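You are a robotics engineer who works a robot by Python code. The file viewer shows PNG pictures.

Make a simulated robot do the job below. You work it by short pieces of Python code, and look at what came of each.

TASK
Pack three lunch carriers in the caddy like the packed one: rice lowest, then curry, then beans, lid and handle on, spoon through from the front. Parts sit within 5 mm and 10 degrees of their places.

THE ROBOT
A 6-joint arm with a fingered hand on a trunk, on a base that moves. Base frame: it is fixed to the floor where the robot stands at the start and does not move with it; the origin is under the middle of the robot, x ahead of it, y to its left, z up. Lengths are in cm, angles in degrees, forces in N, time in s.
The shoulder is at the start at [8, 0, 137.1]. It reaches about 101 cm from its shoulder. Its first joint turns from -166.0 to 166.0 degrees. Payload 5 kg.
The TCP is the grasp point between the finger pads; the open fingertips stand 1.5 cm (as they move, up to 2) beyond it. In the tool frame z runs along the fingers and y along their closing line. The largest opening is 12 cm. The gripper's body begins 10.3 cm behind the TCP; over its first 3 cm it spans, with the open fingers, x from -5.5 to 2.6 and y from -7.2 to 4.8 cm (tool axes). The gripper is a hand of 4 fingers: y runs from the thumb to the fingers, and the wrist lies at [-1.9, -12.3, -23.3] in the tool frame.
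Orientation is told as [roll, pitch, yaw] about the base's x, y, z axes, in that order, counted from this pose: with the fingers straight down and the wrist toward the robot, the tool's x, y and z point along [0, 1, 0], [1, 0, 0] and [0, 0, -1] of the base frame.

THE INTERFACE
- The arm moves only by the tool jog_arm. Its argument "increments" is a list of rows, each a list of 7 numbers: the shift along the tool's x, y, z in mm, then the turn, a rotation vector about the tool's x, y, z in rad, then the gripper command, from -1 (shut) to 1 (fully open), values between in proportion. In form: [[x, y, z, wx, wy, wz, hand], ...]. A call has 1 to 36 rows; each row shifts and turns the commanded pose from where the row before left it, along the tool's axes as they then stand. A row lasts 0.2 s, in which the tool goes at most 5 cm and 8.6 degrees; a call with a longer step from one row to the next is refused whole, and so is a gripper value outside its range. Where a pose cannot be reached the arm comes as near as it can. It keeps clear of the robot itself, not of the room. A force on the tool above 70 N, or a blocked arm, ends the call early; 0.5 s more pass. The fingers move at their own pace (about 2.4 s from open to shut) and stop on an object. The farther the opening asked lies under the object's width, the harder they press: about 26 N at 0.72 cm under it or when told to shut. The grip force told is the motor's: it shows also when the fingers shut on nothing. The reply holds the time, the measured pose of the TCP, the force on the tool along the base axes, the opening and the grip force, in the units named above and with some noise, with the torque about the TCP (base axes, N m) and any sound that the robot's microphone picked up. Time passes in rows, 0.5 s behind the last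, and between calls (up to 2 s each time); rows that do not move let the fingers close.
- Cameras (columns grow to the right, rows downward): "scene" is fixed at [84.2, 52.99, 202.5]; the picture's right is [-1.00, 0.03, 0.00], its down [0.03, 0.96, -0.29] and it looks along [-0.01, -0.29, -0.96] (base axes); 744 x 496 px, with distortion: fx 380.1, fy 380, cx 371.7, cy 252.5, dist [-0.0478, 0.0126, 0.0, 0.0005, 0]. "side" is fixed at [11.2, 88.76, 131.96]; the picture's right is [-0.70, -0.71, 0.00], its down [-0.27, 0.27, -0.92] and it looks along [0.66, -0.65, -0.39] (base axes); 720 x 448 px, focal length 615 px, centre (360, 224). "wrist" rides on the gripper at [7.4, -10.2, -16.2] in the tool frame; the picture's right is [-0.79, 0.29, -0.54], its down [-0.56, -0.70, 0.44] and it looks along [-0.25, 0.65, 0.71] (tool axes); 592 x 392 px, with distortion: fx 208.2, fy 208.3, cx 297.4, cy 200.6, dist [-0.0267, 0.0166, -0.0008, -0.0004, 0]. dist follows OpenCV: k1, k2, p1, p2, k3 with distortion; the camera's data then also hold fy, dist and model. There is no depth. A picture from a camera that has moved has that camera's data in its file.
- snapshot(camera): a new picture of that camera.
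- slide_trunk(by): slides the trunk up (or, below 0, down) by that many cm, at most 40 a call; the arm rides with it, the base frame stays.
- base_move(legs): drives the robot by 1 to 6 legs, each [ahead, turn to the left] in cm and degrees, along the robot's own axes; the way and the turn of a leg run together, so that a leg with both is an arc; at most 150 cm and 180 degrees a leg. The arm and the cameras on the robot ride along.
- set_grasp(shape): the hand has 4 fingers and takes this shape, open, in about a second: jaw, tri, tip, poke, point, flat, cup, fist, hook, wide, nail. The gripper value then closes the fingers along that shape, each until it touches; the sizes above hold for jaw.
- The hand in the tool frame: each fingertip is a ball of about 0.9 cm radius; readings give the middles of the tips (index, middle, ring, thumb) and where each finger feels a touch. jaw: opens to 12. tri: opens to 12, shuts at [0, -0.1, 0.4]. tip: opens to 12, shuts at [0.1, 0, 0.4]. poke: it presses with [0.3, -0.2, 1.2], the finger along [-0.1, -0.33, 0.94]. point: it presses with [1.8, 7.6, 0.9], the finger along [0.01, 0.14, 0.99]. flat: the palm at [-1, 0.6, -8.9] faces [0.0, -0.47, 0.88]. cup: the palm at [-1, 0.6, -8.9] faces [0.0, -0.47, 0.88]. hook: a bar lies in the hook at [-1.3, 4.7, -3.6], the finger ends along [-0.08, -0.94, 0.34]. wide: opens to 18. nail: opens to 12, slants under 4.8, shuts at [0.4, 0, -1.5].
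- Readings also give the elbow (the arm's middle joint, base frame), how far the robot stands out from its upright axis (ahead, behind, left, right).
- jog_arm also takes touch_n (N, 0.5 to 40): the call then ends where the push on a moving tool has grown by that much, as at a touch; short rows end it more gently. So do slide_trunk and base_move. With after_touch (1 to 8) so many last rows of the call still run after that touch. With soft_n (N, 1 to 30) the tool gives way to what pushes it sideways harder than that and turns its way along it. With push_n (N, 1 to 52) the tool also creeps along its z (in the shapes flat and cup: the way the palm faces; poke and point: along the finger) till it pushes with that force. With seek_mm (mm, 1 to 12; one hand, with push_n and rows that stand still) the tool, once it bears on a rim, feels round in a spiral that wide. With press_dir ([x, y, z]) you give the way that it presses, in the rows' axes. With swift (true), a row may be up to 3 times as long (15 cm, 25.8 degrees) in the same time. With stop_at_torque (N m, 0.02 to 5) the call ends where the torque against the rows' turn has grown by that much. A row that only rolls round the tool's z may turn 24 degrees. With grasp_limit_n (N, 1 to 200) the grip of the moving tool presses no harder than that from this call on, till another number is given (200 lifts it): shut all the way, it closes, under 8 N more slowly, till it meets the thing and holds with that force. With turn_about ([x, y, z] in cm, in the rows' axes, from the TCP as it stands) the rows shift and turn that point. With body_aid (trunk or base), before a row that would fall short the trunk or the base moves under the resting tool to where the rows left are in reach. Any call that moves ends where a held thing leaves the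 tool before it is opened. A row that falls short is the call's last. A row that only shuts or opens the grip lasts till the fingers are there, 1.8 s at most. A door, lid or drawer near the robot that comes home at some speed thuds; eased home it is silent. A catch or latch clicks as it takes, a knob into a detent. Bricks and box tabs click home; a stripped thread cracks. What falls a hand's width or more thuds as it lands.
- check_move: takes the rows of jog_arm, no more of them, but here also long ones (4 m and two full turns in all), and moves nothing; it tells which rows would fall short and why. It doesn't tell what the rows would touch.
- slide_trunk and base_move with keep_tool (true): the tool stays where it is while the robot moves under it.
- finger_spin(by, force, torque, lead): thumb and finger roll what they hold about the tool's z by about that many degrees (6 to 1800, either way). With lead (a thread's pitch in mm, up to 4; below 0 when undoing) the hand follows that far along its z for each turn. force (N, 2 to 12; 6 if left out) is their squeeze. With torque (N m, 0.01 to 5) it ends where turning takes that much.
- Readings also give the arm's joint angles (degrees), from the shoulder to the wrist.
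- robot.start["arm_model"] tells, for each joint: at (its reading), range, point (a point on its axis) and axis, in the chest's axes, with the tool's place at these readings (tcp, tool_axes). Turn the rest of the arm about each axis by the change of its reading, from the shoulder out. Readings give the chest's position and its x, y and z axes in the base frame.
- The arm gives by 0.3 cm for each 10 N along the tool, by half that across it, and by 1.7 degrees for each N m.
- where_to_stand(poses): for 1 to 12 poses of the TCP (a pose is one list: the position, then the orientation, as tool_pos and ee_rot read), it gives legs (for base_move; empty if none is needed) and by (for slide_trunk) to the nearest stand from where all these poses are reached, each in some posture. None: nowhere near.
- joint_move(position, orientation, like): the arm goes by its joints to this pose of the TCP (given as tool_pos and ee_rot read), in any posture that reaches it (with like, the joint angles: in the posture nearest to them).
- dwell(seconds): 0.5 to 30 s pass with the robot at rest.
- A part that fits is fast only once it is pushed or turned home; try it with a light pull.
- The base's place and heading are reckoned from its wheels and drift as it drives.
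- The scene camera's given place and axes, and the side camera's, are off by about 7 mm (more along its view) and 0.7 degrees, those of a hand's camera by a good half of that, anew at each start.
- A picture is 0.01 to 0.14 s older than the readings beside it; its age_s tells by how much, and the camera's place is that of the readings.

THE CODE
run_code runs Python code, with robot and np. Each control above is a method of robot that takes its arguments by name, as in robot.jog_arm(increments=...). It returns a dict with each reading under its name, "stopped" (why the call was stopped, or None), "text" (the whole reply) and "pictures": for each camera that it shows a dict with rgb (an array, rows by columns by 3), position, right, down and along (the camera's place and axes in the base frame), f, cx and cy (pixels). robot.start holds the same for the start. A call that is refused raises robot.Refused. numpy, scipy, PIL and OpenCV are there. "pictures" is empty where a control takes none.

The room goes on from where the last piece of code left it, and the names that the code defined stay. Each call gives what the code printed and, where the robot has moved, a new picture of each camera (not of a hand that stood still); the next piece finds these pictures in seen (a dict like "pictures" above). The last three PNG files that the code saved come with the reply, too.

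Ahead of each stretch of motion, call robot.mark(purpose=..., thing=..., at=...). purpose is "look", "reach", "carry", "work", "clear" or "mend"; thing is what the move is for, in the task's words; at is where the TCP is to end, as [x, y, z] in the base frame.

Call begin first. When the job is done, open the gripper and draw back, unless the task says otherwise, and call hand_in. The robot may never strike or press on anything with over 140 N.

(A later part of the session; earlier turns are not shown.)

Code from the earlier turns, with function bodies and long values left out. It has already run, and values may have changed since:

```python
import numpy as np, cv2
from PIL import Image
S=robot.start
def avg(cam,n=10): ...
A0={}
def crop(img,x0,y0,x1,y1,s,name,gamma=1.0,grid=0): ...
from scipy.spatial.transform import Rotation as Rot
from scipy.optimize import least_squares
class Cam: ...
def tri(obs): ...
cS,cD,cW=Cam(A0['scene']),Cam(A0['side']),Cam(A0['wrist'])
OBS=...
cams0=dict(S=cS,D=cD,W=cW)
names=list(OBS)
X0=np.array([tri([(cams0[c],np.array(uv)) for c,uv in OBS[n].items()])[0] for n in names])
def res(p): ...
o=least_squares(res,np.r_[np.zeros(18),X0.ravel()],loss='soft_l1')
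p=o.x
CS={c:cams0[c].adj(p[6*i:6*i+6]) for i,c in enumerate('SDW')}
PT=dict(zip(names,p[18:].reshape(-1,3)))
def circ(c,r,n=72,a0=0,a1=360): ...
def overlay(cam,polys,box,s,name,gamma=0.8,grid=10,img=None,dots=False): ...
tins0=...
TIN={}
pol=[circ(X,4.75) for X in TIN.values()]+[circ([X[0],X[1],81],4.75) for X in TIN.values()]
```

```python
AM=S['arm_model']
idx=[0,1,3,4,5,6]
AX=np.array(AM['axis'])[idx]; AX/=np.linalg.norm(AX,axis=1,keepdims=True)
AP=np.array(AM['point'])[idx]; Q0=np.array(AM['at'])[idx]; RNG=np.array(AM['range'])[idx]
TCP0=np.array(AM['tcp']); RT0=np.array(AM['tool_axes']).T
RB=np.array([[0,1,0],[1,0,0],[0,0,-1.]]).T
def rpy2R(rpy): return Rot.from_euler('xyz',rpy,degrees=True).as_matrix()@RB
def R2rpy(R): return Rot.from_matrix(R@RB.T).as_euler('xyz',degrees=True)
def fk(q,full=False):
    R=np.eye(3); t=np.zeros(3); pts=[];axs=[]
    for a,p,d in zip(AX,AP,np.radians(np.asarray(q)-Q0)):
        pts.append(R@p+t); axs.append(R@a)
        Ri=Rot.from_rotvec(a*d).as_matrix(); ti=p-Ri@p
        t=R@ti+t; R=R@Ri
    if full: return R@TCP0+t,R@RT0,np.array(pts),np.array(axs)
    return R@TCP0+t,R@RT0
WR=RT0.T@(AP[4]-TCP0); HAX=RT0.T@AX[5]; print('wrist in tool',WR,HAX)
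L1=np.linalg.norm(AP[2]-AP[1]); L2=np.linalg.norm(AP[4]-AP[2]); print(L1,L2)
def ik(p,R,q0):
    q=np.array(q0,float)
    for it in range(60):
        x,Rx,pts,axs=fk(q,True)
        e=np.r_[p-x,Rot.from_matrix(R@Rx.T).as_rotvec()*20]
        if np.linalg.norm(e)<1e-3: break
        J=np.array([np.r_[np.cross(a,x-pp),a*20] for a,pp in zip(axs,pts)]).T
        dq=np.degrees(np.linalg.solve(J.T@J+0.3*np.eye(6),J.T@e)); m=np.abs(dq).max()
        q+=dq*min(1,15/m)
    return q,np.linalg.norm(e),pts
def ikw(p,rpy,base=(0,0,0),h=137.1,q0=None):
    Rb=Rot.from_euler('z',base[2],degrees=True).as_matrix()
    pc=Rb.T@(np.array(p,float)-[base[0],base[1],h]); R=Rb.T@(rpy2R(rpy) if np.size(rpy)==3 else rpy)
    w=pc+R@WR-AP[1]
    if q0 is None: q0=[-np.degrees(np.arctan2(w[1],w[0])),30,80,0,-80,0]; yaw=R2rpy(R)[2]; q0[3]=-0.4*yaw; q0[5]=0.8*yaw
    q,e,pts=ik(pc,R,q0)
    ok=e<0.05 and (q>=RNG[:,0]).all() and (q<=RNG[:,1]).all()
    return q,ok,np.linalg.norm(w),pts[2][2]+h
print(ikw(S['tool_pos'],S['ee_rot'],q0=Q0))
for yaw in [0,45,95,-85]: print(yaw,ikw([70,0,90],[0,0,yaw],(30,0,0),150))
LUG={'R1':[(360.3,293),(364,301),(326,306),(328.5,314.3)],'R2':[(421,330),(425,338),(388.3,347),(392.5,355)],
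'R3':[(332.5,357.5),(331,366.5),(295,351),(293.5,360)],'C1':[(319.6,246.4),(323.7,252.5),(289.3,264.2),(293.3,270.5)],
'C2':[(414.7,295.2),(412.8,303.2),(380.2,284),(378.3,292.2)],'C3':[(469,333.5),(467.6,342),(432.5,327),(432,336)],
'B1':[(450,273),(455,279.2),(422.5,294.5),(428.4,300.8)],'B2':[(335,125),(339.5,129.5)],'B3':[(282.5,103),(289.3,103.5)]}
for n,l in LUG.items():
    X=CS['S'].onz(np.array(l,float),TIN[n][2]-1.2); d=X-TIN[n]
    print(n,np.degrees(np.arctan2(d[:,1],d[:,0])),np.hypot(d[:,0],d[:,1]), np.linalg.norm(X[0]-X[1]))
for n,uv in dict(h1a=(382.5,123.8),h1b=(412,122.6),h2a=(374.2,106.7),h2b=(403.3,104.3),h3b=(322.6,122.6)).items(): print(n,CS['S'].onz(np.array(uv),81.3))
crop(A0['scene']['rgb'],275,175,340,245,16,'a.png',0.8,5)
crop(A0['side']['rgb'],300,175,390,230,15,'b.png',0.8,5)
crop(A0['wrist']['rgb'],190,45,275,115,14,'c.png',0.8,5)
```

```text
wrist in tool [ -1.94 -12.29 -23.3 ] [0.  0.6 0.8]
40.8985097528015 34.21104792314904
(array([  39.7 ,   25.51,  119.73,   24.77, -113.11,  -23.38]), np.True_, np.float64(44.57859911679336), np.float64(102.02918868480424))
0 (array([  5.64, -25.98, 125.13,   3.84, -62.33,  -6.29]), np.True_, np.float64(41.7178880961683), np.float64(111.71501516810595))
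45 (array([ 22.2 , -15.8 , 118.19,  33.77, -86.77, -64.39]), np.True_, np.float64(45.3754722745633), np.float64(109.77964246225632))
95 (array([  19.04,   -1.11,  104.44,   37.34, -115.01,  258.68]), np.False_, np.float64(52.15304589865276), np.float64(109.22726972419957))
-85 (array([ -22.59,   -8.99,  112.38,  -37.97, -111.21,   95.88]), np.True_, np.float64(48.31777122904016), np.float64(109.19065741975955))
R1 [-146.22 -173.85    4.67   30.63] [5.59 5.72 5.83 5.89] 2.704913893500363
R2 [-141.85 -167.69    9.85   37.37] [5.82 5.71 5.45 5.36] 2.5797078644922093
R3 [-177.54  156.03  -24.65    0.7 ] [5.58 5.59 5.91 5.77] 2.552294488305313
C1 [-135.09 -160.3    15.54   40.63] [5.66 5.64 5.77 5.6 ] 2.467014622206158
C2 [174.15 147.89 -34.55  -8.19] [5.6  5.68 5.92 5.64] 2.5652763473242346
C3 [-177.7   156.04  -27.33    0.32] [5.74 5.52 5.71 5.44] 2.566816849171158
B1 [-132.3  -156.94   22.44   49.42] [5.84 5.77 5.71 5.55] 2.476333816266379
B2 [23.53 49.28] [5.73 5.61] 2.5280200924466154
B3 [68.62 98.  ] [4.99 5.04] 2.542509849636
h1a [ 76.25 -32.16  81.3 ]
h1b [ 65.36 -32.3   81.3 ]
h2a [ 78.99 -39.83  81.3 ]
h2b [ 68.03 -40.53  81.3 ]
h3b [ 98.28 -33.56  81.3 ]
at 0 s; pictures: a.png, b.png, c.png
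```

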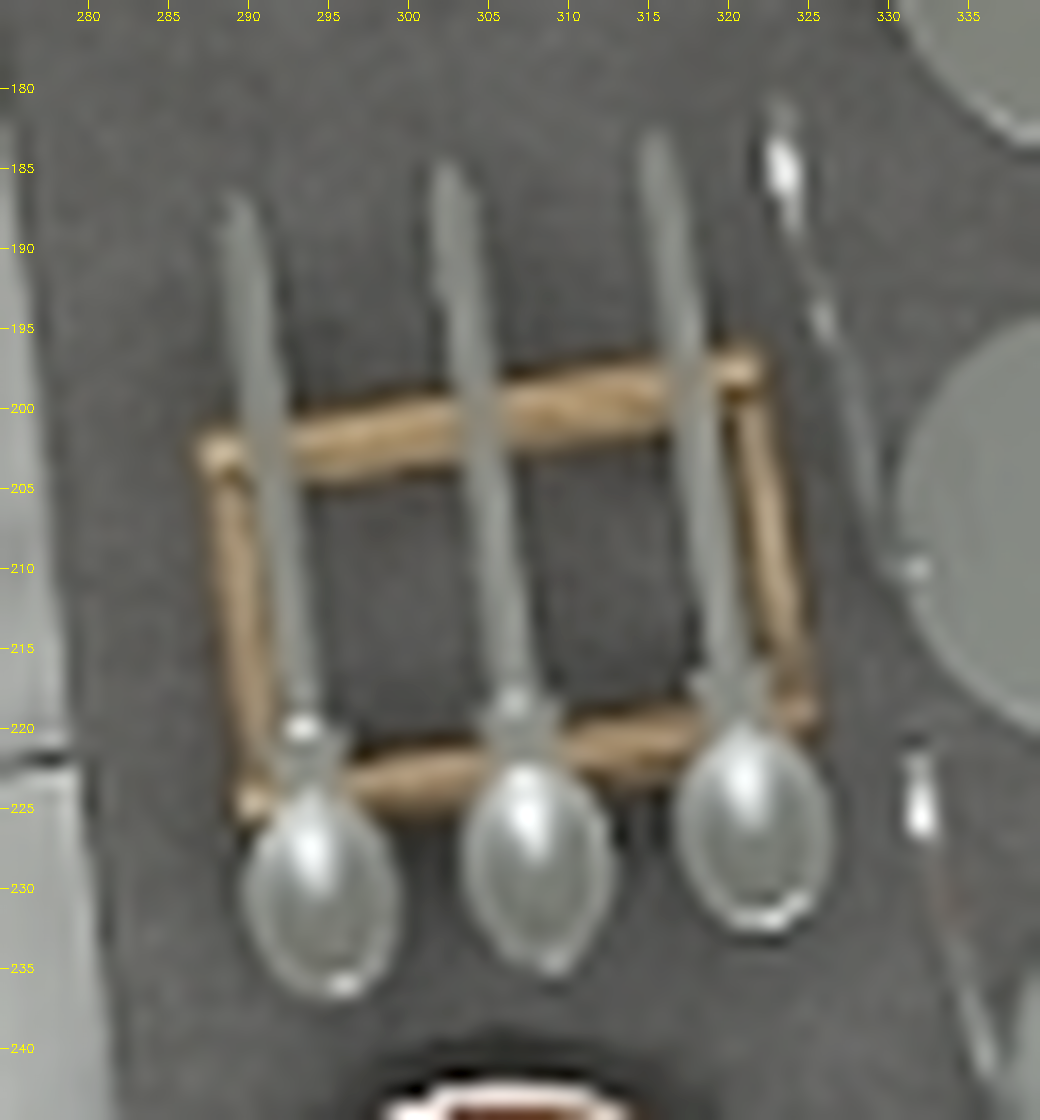

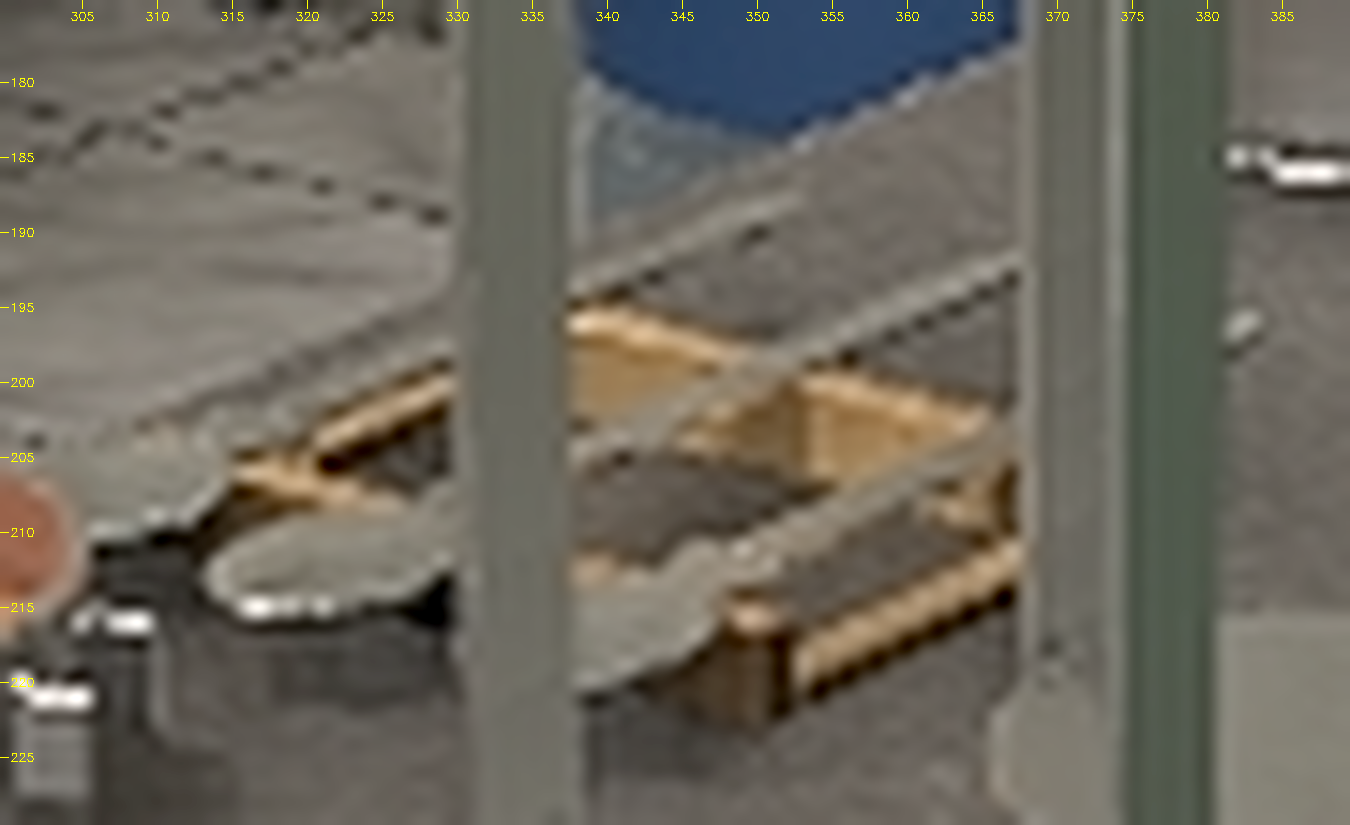

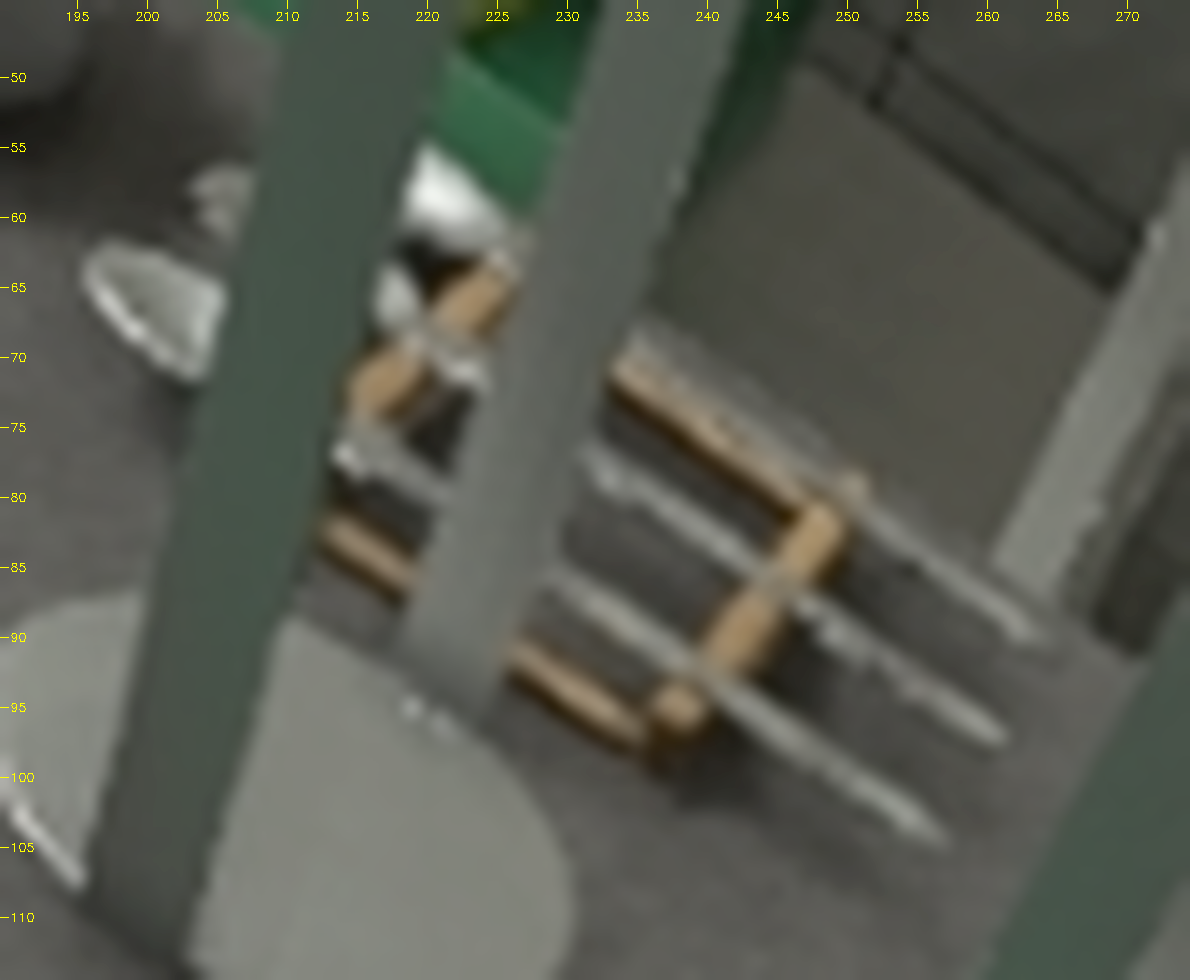

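```python
def quick(p,yaw,sh,R=None):
    R=rpy2R([0,0,yaw]) if R is None else R
    w=np.array(p,float)+R@WR-np.array(sh,float); d=np.linalg.norm(w)
    if d>L1+L2-0.6 or d<23: return None
    r=np.hypot(w[0],w[1]); u=np.array([w[0]/r,w[1]/r,0])
    al=np.arctan2(r,-w[2])-np.arccos((L1**2+d*d-L2**2)/(2*L1*d))
    e=L1*(np.sin(al)*u-np.cos(al)*np.array([0,0,1])); f=(w-e)/L2
    j6=np.degrees(np.arccos(f@(R@HAX)))
    if j6>113 or np.degrees(al)<-55: return None
    return j6,np.degrees(al),d,(e+sh)[2]
SEAT=[np.mean([PT[f'r{i}{k}'] for k in ['a+','a-','b+','b-']],0) for i in (1,2,3)]
print(SEAT,np.degrees(np.arctan2(-(SEAT[2]-SEAT[0])[0],(SEAT[2]-SEAT[0])[1])))
def tinpose(c,yaw,z):
    R=rpy2R([0,0,yaw]); p=np.array([c[0],c[1],z])+R@[1.4,0,0]; return p,yaw
LA=dict(R1=18.8,R2=24.4,R3=-11.4,C1=30.2,C2=-20.2,C3=-12.2,B1=35.6,B2=36.4,B3=83.3)
poses={}
for i in range(3):
    for y in (95,-85): poses[f'seat{i+1}_{y}']=[tinpose(SEAT[i],y,z) for z in (87,97,107.5)]
    poses[f'seat{i+1}_frame']=[([SEAT[i][0],SEAT[i][1],z],5) for z in (99,106)]
    poses[f'seat{i+1}_spoon']=[([SEAT[i][0]-d,SEAT[i][1]-d*.087,101],95) for d in (21,7)]
for n in LA:
    for s in (90,-90): poses[f'{n}_{LA[n]+s:.0f}']=[tinpose(TIN[n],LA[n]+s,TIN[n][2]+dz) for dz in (-1.5,6)]
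poses['frame1']=[([90.2,-13.4,z],0) for z in (99,106)]
poses['H3_0']=[([103.7,-33,z],0) for z in (85,92)]
poses['H3_90']=[([103.7,-33,z],90) for z in (85,92)]
poses['lid1']=[([96.6,-47,z],-35) for z in (83,92)]
poses['spoon3']=[([108.7,5,z],5) for z in (83.5,92)]
for sy in (0,-12):
  print('sy',sy)
  for n,L in poses.items():
    out=[]
    for h in (156,146,136,126):
        ok=[sx for sx in range(0,56) if all(quick(p,y,np.array([sx,sy,h])) for p,y in L)]
        out.append(f'{ok[0]:2d}-{ok[-1]:2d}' if ok else '  -  ')
    print(f'{n:14s}',out)
```

```text
[array([ 71.55, -13.98,  82.91]), array([70.32, -0.4 , 82.92]), array([69.14, 13.1 , 82.93])] 5.075061572202478
sy 0
seat1_95       ['  -  ', '  -  ', '  -  ', '  -  ']
seat1_-85      ['12-55', ' 5-19', ' 1- 8', ' 0- 3']
seat1_frame    [' 0-55', ' 0-50', ' 0-24', ' 0-12']
seat1_spoon    ['  -  ', '  -  ', '  -  ', '  -  ']
seat2_95       ['15-17', ' 8- 8', '  -  ', '  -  ']
seat2_-85      ['12-23', ' 5-10', ' 0- 3', '  -  ']
seat2_frame    [' 0-55', ' 0-42', ' 0-22', ' 0- 9']
seat2_spoon    [' 1- 7', '  -  ', '  -  ', '  -  ']
seat3_95       ['12-55', ' 6-12', ' 1- 4', ' 0- 0']
seat3_-85      ['15-15', '  -  ', '  -  ', '  -  ']
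seat3_frame    [' 0-55', ' 0-44', ' 0-22', ' 0- 9']
seat3_spoon    [' 0-55', ' 0- 0', '  -  ', '  -  ']
R1_109         ['43-55', '35-55', '30-55', '27-41']
R1_-71         ['52-55', '41-49', '35-39', '31-32']
R2_114         ['34-55', '25-55', '20-55', '16-49']
R2_-66         ['  -  ', '39-42', '30-30', '24-24']
R3_79          ['55-55', '47-55', '41-55', '37-55']
R3_-101        ['  -  ', '  -  ', '  -  ', '  -  ']
C1_120         ['54-55', '47-55', '42-46', '38-39']
C1_-60         ['48-55', '40-55', '34-54', '31-44']
C2_70          ['19-55', '11-55', ' 6-55', ' 2-55']
C2_-110        ['  -  ', '  -  ', '  -  ', '  -  ']
C3_78          ['12-55', ' 3-55', ' 0-55', ' 0-55']
C3_-102        ['  -  ', '  -  ', '  -  ', '  -  ']
B1_126         ['17-55', '10-55', ' 4-55', ' 1- 3']
B1_-54         ['15-46', ' 5-29', ' 0-15', ' 0- 6']
B2_126         ['  -  ', '  -  ', '  -  ', '  -  ']
B2_-54         ['30-55', '22-55', '16-55', '13-55']
B3_173         ['  -  ', '  -  ', '  -  ', '  -  ']
B3_-7          ['  -  ', '54-55', '47-55', '43-55']
frame1         ['14-55', ' 9-55', ' 7-43', ' 6-31']
H3_0           ['47-55', '38-55', '32-55', '29-55']
H3_90          ['  -  ', '  -  ', '  -  ', '  -  ']
lid1           ['49-55', '38-55', '32-55', '27-55']
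spoon3         ['41-55', '34-55', '29-55', '25-55']
sy -12
seat1_95       ['17-18', '  -  ', '  -  ', '  -  ']
seat1_-85      ['12-26', ' 6-12', ' 1- 4', ' 0- 0']
seat1_frame    [' 0-55', ' 0-44', ' 0-23', ' 0-11']
seat1_spoon    [' 2- 7', '  -  ', '  -  ', '  -  ']
seat2_95       ['14-55', ' 7-12', ' 3- 5', ' 0- 1']
seat2_-85      ['15-17', ' 8- 8', '  -  ', '  -  ']
seat2_frame    [' 0-55', ' 0-44', ' 0-23', ' 0-10']
seat2_spoon    [' 0-55', ' 0- 0', '  -  ', '  -  ']
seat3_95       ['14-55', ' 7-55', ' 3-11', ' 0- 5']
seat3_-85      ['  -  ', '  -  ', '  -  ', '  -  ']
seat3_frame    [' 0-55', ' 0-49', ' 0-25', ' 0-12']
seat3_spoon    [' 0-55', ' 0-55', '  -  ', '  -  ']
R1_109         ['50-55', '41-55', '36-55', '32-55']
R1_-71         ['  -  ', '  -  ', '  -  ', '  -  ']
R2_114         ['47-55', '36-55', '29-55', '25-55']
R2_-66         ['  -  ', '  -  ', '  -  ', '  -  ']
R3_79          ['  -  ', '  -  ', '51-55', '47-55']
R3_-101        ['  -  ', '  -  ', '  -  ', '  -  ']
C1_120         ['  -  ', '50-55', '44-55', '41-46']
C1_-60         ['  -  ', '48-55', '42-54', '38-46']
C2_70          ['25-55', '17-55', '11-55', ' 7-55']
C2_-110        ['  -  ', '  -  ', '  -  ', '  -  ']
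C3_78          ['23-55', '13-55', ' 6-55', ' 2-55']
C3_-102        ['  -  ', '  -  ', '  -  ', '  -  ']
B1_126         ['24-55', '15-55', ' 9-55', ' 5-16']
B1_-54         ['33-55', '18-32', ' 9-19', ' 4-11']
B2_126         ['49-49', '  -  ', '  -  ', '  -  ']
B2_-54         ['26-55', '18-55', '13-55', '10-55']
B3_173         ['  -  ', '  -  ', '  -  ', '  -  ']
B3_-7          ['53-55', '45-55', '39-55', '35-55']
frame1         ['12-55', ' 8-55', ' 5-42', ' 4-29']
H3_0           ['39-55', '32-55', '27-55', '23-55']
H3_90          ['  -  ', '51-55', '46-47', '42-42']
lid1           ['39-55', '30-55', '24-55', '20-55']
spoon3         ['43-55', '35-55', '30-55', '27-55']
at 0 s; pictures: none, as the robot has not moved
```

```python
def box(x0,x1,y0,y1,z): return np.array([[x0,y0,z],[x1,y0,z],[x1,y1,z],[x0,y1,z],[x0,y0,z]],float)
overlay(CS['S'],[circ([0,0,25],30),box(-25,0,-10,10,30),box(-25,0,-10,10,81),box(-25,0,-10,10,120),[[8,0,100],[8,0,150]]],(440,20,744,330),4,'a.png',gamma=0.5,grid=20)
cur=dict(p=np.array(S['tool_pos']),R=rpy2R(S['ee_rot']))
def rows_between(p0,R0,p1,R1,g,n=1):
    rows=[];Rp=R0;pp=np.array(p0,float); rv=Rot.from_matrix(R1@R0.T).as_rotvec()
    for i in range(1,n+1):
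        pn=p0+(np.array(p1)-p0)*i/n; Rn=Rot.from_rotvec(rv*i/n).as_matrix()@R0
        rows.append(list(Rp.T@(pn-pp)*10)+list(Rot.from_matrix(Rp.T@Rn).as_rotvec())+[g]); Rp,pp=Rn,pn
    return rows
def probe(L,base,h):
    Rb=Rot.from_euler('z',base[2],degrees=True).as_matrix(); rows=[];p0,R0=cur['p'],cur['R']
    for p,y in L:
        R=rpy2R([0,0,y]) if np.size(y)==1 else y
        p1=Rb.T@(np.array(p,float)-[base[0],base[1],h-137.1]); R1=Rb.T@R
        rows+=rows_between(p0,R0,p1,R1,1); p0,R0=p1,R1
    return robot.check_move(increments=rows)['text']
for base in [(43.6,6.4,62),(39,12,0),(45,4,90)]:
    print(base)
    for n in ['seat1_frame','seat3_frame','seat1_-85','seat2_-85']:
        print('  ',n,probe(poses[n],base,156))
```

```text
(43.6, 6.4, 62)
   seat1_frame would fall short: row 1, 2 (row 1: the arm would meet the robot's body; short by 5.6 cm and 5.0 degrees; no clear posture reaches the last pose from here; it does with the base -10.0 cm ahead and 0.0 to the left; it does with the tool turned by [13.0, 8.0, 0.0] degrees about the base axes; with body_aid the robot looks for a place from which the rows are in reach)
fingertips at the last pose, as now bent (base frame): [[-0.6, -39.3, 86.7], [-2.4, -40.6, 86.6], [-4.3, -41.8, 87.1], [-8.7, -28.2, 86.9]]
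   seat3_frame would fall short: row 1, 2 (row 1: the arm would meet the robot's body; short by 16.1 cm and 21.0 degrees; the last pose is in reach with the trunk moved by 5.0 cm; with body_aid the robot looks for a place from which the rows are in reach)
fingertips at the last pose, as now bent (base frame): [[22.2, -24.5, 86.7], [20.4, -25.8, 86.6], [18.5, -27.0, 87.1], [14.1, -13.4, 86.9]]
   seat1_-85 every row is in reach
fingertips at the last pose, as now bent (base frame): [[-9.5, -39.6, 88.2], [-10.8, -37.8, 88.1], [-12.0, -35.9, 88.6], [1.6, -31.4, 88.4]]
   seat2_-85 would fall short: row 1, 2, 3 (row 1: the arm would meet the robot's body; short by 29.4 cm and 73.0 degrees; another posture of the arm reaches the last pose; with body_aid the robot looks for a place from which the rows are in reach)
fingertips at the last pose, as now bent (base frame): [[1.9, -32.1, 88.2], [0.6, -30.3, 88.1], [-0.6, -28.5, 88.6], [13.0, -24.0, 88.4]]
(39, 12, 0)
   seat1_frame every row is in reach
fingertips at the last pose, as now bent (base frame): [[39.1, -24.4, 86.7], [39.4, -26.6, 86.6], [39.6, -28.8, 87.1], [25.6, -26.4, 86.9]]
   seat3_frame would fall short: row 1, 2 (row 1: the arm would meet the robot's body; short by 16.9 cm and 2.0 degrees; no clear posture reaches the last pose from here; it does with the base 10.0 cm ahead and 0.0 to the left and the trunk moved by 15.0; it does with the tool turned by [23.0, -19.0, 0.0] degrees about the base axes; with body_aid the robot looks for a place from which the rows are in reach)
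fingertips at the last pose, as now bent (base frame): [[36.8, 2.6, 86.7], [37.1, 0.5, 86.6], [37.3, -1.7, 87.1], [23.2, 0.7, 86.9]]
   seat1_-85 every row is in reach
fingertips at the last pose, as now bent (base frame): [[35.2, -32.4, 88.2], [33.0, -32.7, 88.1], [30.8, -32.9, 88.6], [33.2, -18.8, 88.4]]
   seat2_-85 would fall short: row 1, 2, 3 (row 1: the arm would meet the robot's body; short by 17.2 cm and 34.0 degrees; no clear posture reaches the last pose from here; it does with the base -10.0 cm ahead and 0.0 to the left; with body_aid the robot looks for a place from which the rows are in reach)
fingertips at the last pose, as now bent (base frame): [[34.0, -18.8, 88.2], [31.8, -19.1, 88.1], [29.6, -19.3, 88.6], [32.0, -5.2, 88.4]]
(45, 4, 90)
   seat1_frame would fall short: row 1, 2 (row 1: joint 3 at its end (1 is at the shoulder); short by 48.6 cm and 54.0 degrees; no clear posture reaches the last pose from here; it does with the base -20.0 cm ahead and 0.0 to the left; with body_aid the robot looks for a place from which the rows are in reach)
fingertips at the last pose, as now bent (base frame): [[-16.7, -33.0, 86.7], [-18.9, -33.3, 86.6], [-21.1, -33.5, 87.1], [-18.7, -19.4, 86.9]]
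   seat3_frame would fall short: row 2 (row 2: joint 3 at its end (1 is at the shoulder); short by 0.3 cm and 0.0 degrees; the last pose is in reach with the trunk moved by 5.0 cm; with body_aid the robot looks for a place from which the rows are in reach)
fingertips at the last pose, as now bent (base frame): [[10.4, -30.7, 86.7], [8.2, -30.9, 86.6], [6.0, -31.1, 87.1], [8.4, -17.1, 86.9]]
   seat1_-85 would fall short: row 1, 2, 3 (row 1: the arm would meet the robot's body; short by 47.8 cm and 104.0 degrees; another posture of the arm reaches the last pose; with body_aid the robot looks for a place from which the rows are in reach)
fingertips at the last pose, as now bent (base frame): [[-24.7, -29.1, 88.2], [-25.0, -26.9, 88.1], [-25.2, -24.7, 88.6], [-11.1, -27.1, 88.4]]
   seat2_-85 would fall short: row 1, 2, 3 (row 1: the arm would meet the robot's body; short by 39.7 cm and 101.0 degrees; another posture of the arm reaches the last pose; with body_aid the robot looks for a place from which the rows are in reach)
fingertips at the last pose, as now bent (base frame): [[-11.1, -27.9, 88.2], [-11.4, -25.7, 88.1], [-11.6, -23.5, 88.6], [2.5, -25.9, 88.4]]
at 0 s; pictures: scene, wrist, side, a.png
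```

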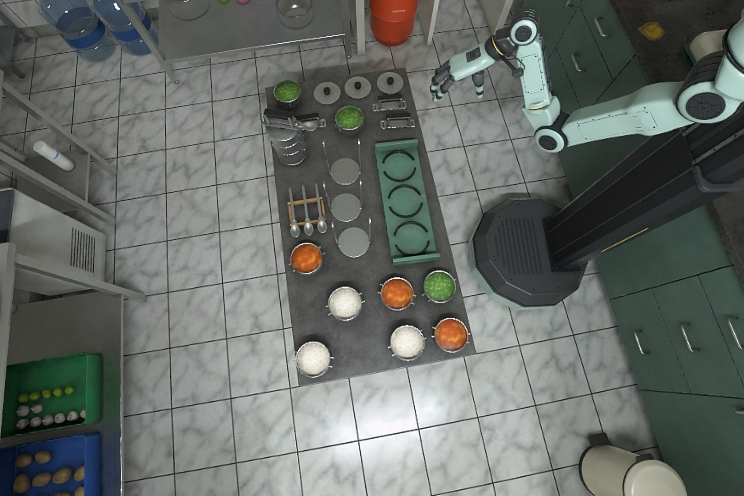

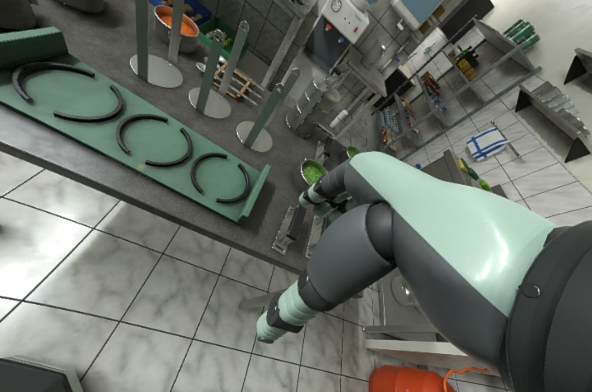

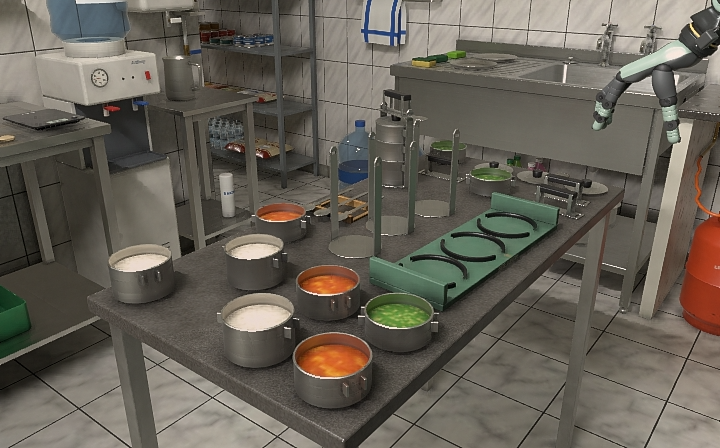

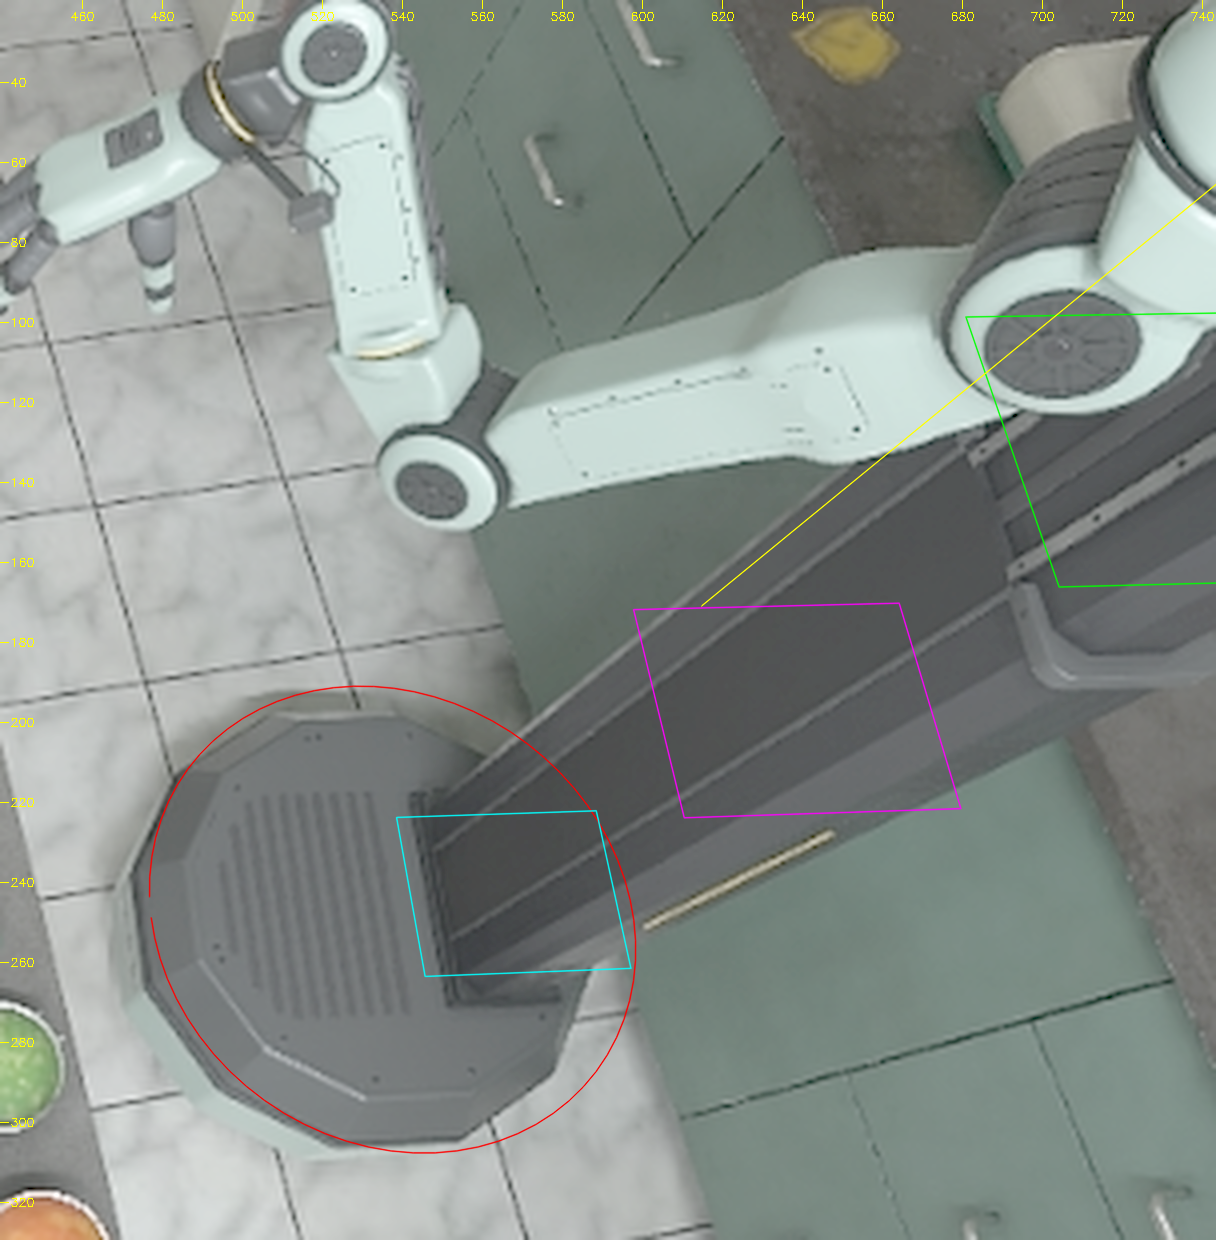

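```python
def quick(p,yaw,sh,hd=0,j6m=113):
    R=rpy2R([0,0,yaw]) if np.size(yaw)==1 else yaw
    w=np.array(p,float)+R@WR-np.array(sh,float); d=np.linalg.norm(w)
    if d>L1+L2-0.8 or d<24: return None
    r=np.hypot(w[0],w[1]); u=np.array([w[0]/r,w[1]/r,0])
    al=np.arctan2(r,-w[2])-np.arccos((L1**2+d*d-L2**2)/(2*L1*d))
    e=L1*(np.sin(al)*u-np.cos(al)*np.array([0,0,1])); f=(w-e)/L2
    j6=np.degrees(np.arccos(f@(R@HAX)))
    c,s=np.cos(np.radians(hd)),np.sin(np.radians(hd)); ex=8+c*e[0]+s*e[1]; ey=-s*e[0]+c*e[1]
    cl=np.hypot(max(ex+4,0,-20-ex),max(abs(ey)-12.5,0))
    if j6>j6m or np.degrees(al)<-55 or cl<7.5 or r<12: return None
    return j6,np.degrees(al),d,(e+sh)[2]
def Rtilt(yaw,t): return rpy2R([0,0,yaw])@Rot.from_euler('y',t,degrees=True).as_matrix()
print(Rtilt(95,-30))
for i in range(3):
    poses[f'seat{i+1}_spoon30']=[([SEAT[i][0]-d,SEAT[i][1]-d*.087,101],Rtilt(95,-30)) for d in (21,7)]
    poses[f'seat{i+1}_spoon']=[([SEAT[i][0]-d,SEAT[i][1]-d*.087,101],Rtilt(95,0)) for d in (21,7)]
poses['spoon3_30']=[([108.7,5,z],Rtilt(5,-30)) for z in (83.5,92)]
PR={n:[(np.array(p,float),rpy2R([0,0,y]) if np.size(y)==1 else y) for p,y in L] for n,L in poses.items()}
import matplotlib; matplotlib.use('Agg'); import matplotlib.pyplot as plt
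keys=[k for k in PR if k not in('B2_126','B3_173','C3_-102','R3_-101','C1_120')]
xs=np.arange(10,53,2); ys=np.arange(-34,31,2)
def fmap(n,hd):
    M=np.zeros((len(xs),len(ys)))
    for i,x in enumerate(xs):
        for j,y in enumerate(ys):
            for h in (156,146,136,126):
                if all(quick(p,R,(x,y,h),hd) for p,R in PR[n]): M[i,j]=h; break
    return M
fig,ax=plt.subplots(6,6,figsize=(18,13))
for a,n in zip(ax.ravel(),keys):
    M=fmap(n,60); a.imshow(np.where(M>0,M,np.nan),origin='lower',extent=(-35,31,9,53),vmin=120,vmax=158); a.invert_xaxis(); a.set_title(n); a.grid()
plt.tight_layout(); plt.savefig('a.png',dpi=80)
```

```text
[[-0.86 -0.09  0.5 ]
 [-0.08  1.    0.04]
 [-0.5   0.   -0.87]]
Traceback (most recent call last):
  File "code11", line 21, in <module>
    import matplotlib; matplotlib.use('Agg'); import matplotlib.pyplot as plt
    ^^^^^^^^^^^^^^^^^
ModuleNotFoundError: No module named 'matplotlib'
at 0 s; pictures: none, as the robot has not moved
```

```python
keys=[k for k in PR if k not in('B2_126','B3_173','C3_-102','R3_-101','C1_120')]
xs=np.arange(10,53,2); ys=np.arange(-34,31,2)
def fmap(n,hd):
    M=np.zeros((len(xs),len(ys)))
    for i,x in enumerate(xs):
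        for j,y in enumerate(ys):
            for h in (156,146,136,126):
                if all(quick(p,R,(x,y,h),hd) for p,R in PR[n]): M[i,j]=h; break
    return M
col={0:(40,40,40),156:(80,220,80),146:(200,220,80),136:(240,160,60),126:(220,80,60)}
def tile(n,M):
    im=np.array([[col[int(v)] for v in r] for r in M[::-1,::-1]],np.uint8); im=cv2.resize(im,None,fx=7,fy=7,interpolation=cv2.INTER_NEAREST)
    for y in range(-30,31,10): X=int((30-y)/2*7+3); cv2.line(im,(X,0),(X,im.shape[0]),(255,255,255) if y==0 else (120,120,120),1)
    for x in range(10,51,10): Y=int((52-x)/2*7+3); cv2.line(im,(0,Y),(im.shape[1],Y),(120,120,120),1); cv2.putText(im,str(x),(0,Y),0,0.35,(255,255,255),1)
    im=cv2.copyMakeBorder(im,18,2,2,2,cv2.BORDER_CONSTANT); cv2.putText(im,n,(5,14),0,0.5,(255,255,255),1); return im
T=[tile(n,fmap(n,60)) for n in keys]
while len(T)%6: T.append(T[0]*0)
Image.fromarray(np.vstack([np.hstack(T[i:i+6]) for i in range(0,len(T),6)])).save('a.png')
```

```text
at 0 s; pictures: a.png
```

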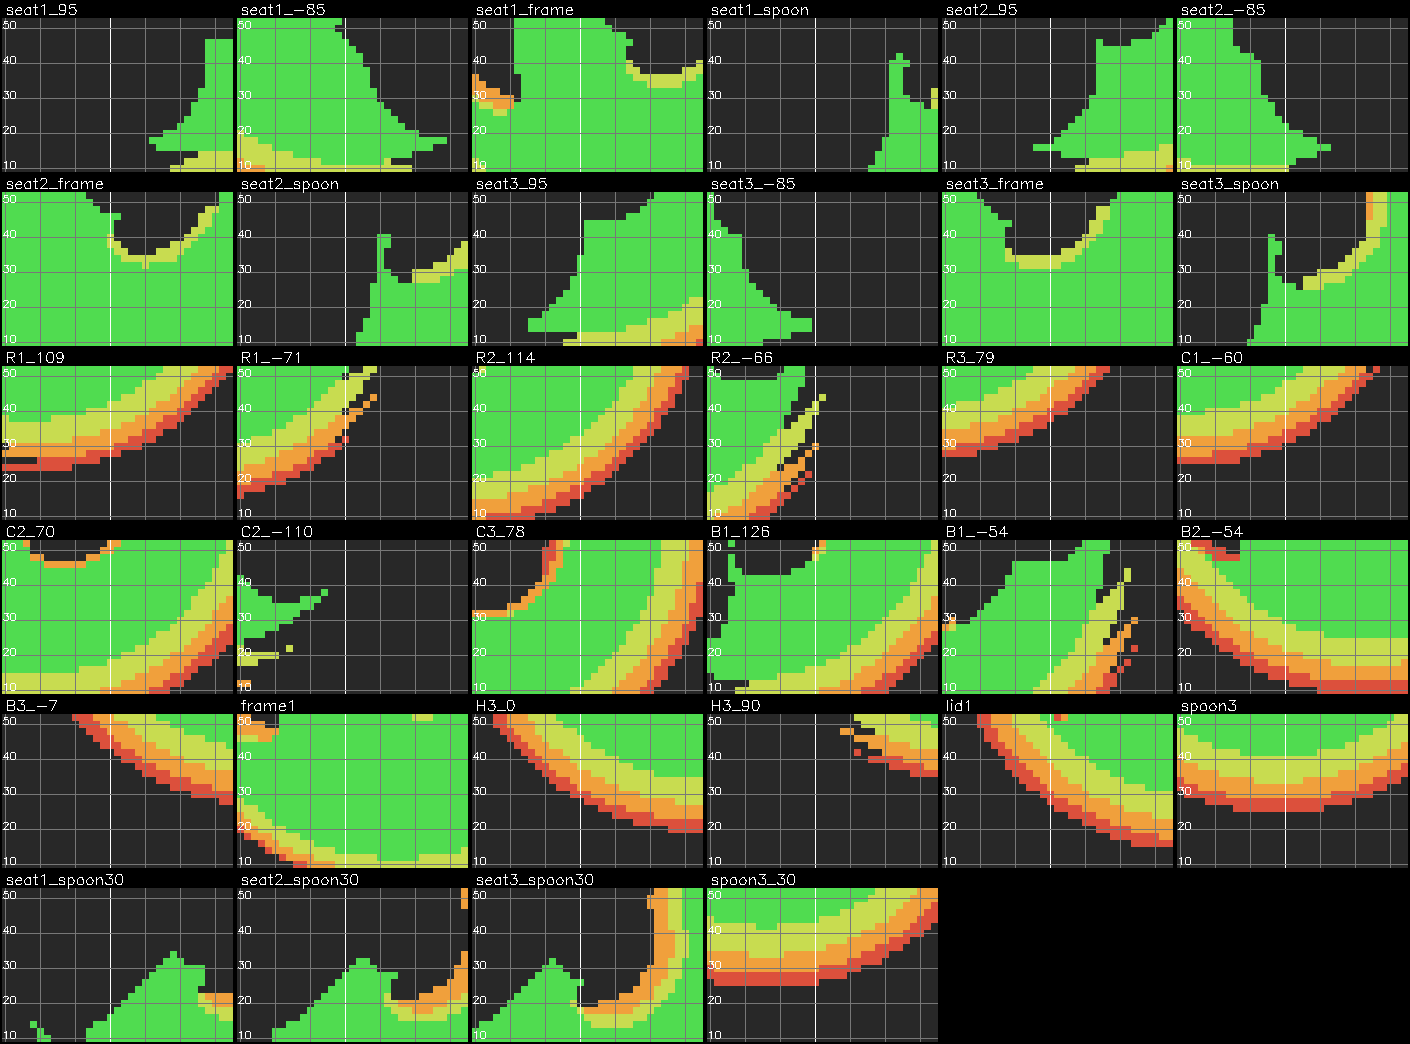

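```python
p0=np.array(S['tool_pos']); R0=rpy2R(S['ee_rot'])
tips=np.array(S['fingertips'])@R0.T+p0
def sph(c,r,cam,n=24):
    d=(c-cam.C)/np.linalg.norm(c-cam.C); a=np.cross(d,[0,0.3,1]); a/=np.linalg.norm(a); b=np.cross(d,a); t=np.linspace(0,2*np.pi,n)
    return c+r*(np.outer(np.cos(t),a)+np.outer(np.sin(t),b))
overlay(CS['S'],[sph(t,.9,CS['S']) for t in tips],(420,50,500,110),15,'a.png',grid=5)
overlay(CS['D'],[sph(t,.9,CS['D']) for t in tips],(580,55,690,150),11,'b.png',grid=5)
overlay(CS['W'],[sph(t,.9,CS['W']) for t in tips],(230,130,592,392),4,'c.png',gamma=.6,grid=20)
for n,(a,b) in dict(bowltip=((315.8,126.5),(427.5,118)),bowl=((308.8,125.5),(420,117)),strapF=((296,121),(409.5,108.7)),strapB=((262.3,116),(383,101.7)),barA=((263.7,113),(383.5,89.8)),barB=((290.3,117.3),(403,95)),
   sp1tip=((315.5,182.7),(383.5,195.7)),sp3tip=((289.4,186.6),(353,187.5)),sp2bowl=((308.8,235.3),(313.3,213.3)),h1a=((387,118.5),(537,185.5)),h1b=((409.5,117),(572.5,195)),h1c=((414.3,126.3),(576.5,218.3))).items():
    print(n,*tri([(CS['S'],np.array(a)),(CS['D'],np.array(b))]))
```

```text
bowltip [ 97.93 -19.4   99.28] [array([ 0.9, -1.1]), array([-1. ,  0.4])]
bowl [100.31 -19.79  99.09] [array([ 0.4, -0.5]), array([-0.4,  0.2])]
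strapF [104.2  -20.64 100.28] [array([ 0.2, -0.2]), array([-0.2,  0.1])]
strapB [114.98 -23.16  99.95] [array([-0.,  0.]), array([ 0., -0.])]
barA [113.57 -21.7  103.28] [array([ 0., -0.]), array([-0.,  0.])]
barB [105.36 -19.58 103.49] [array([-0.,  0.]), array([ 0., -0.])]
sp1tip [100.46  -8.22  82.78] [array([ 0.1, -0.1]), array([-0.1,  0. ])]
sp3tip [109.4   -7.17  82.73] [array([ 0.2, -0.2]), array([-0.2,  0.1])]
sp2bowl [102.49  11.17  83.36] [array([-0.,  0.]), array([ 0., -0.])]
h1a [ 74.82 -30.87  86.13] [array([ 0.1, -0.1]), array([-0.1,  0. ])]
h1b [ 66.65 -31.53  85.85] [array([ 0.3, -0.3]), array([-0.3,  0.1])]
h1c [ 64.58 -30.73  81.28] [array([ 0.1, -0.1]), array([-0.1,  0. ])]
at 0 s; pictures: a.png, b.png, c.png
```

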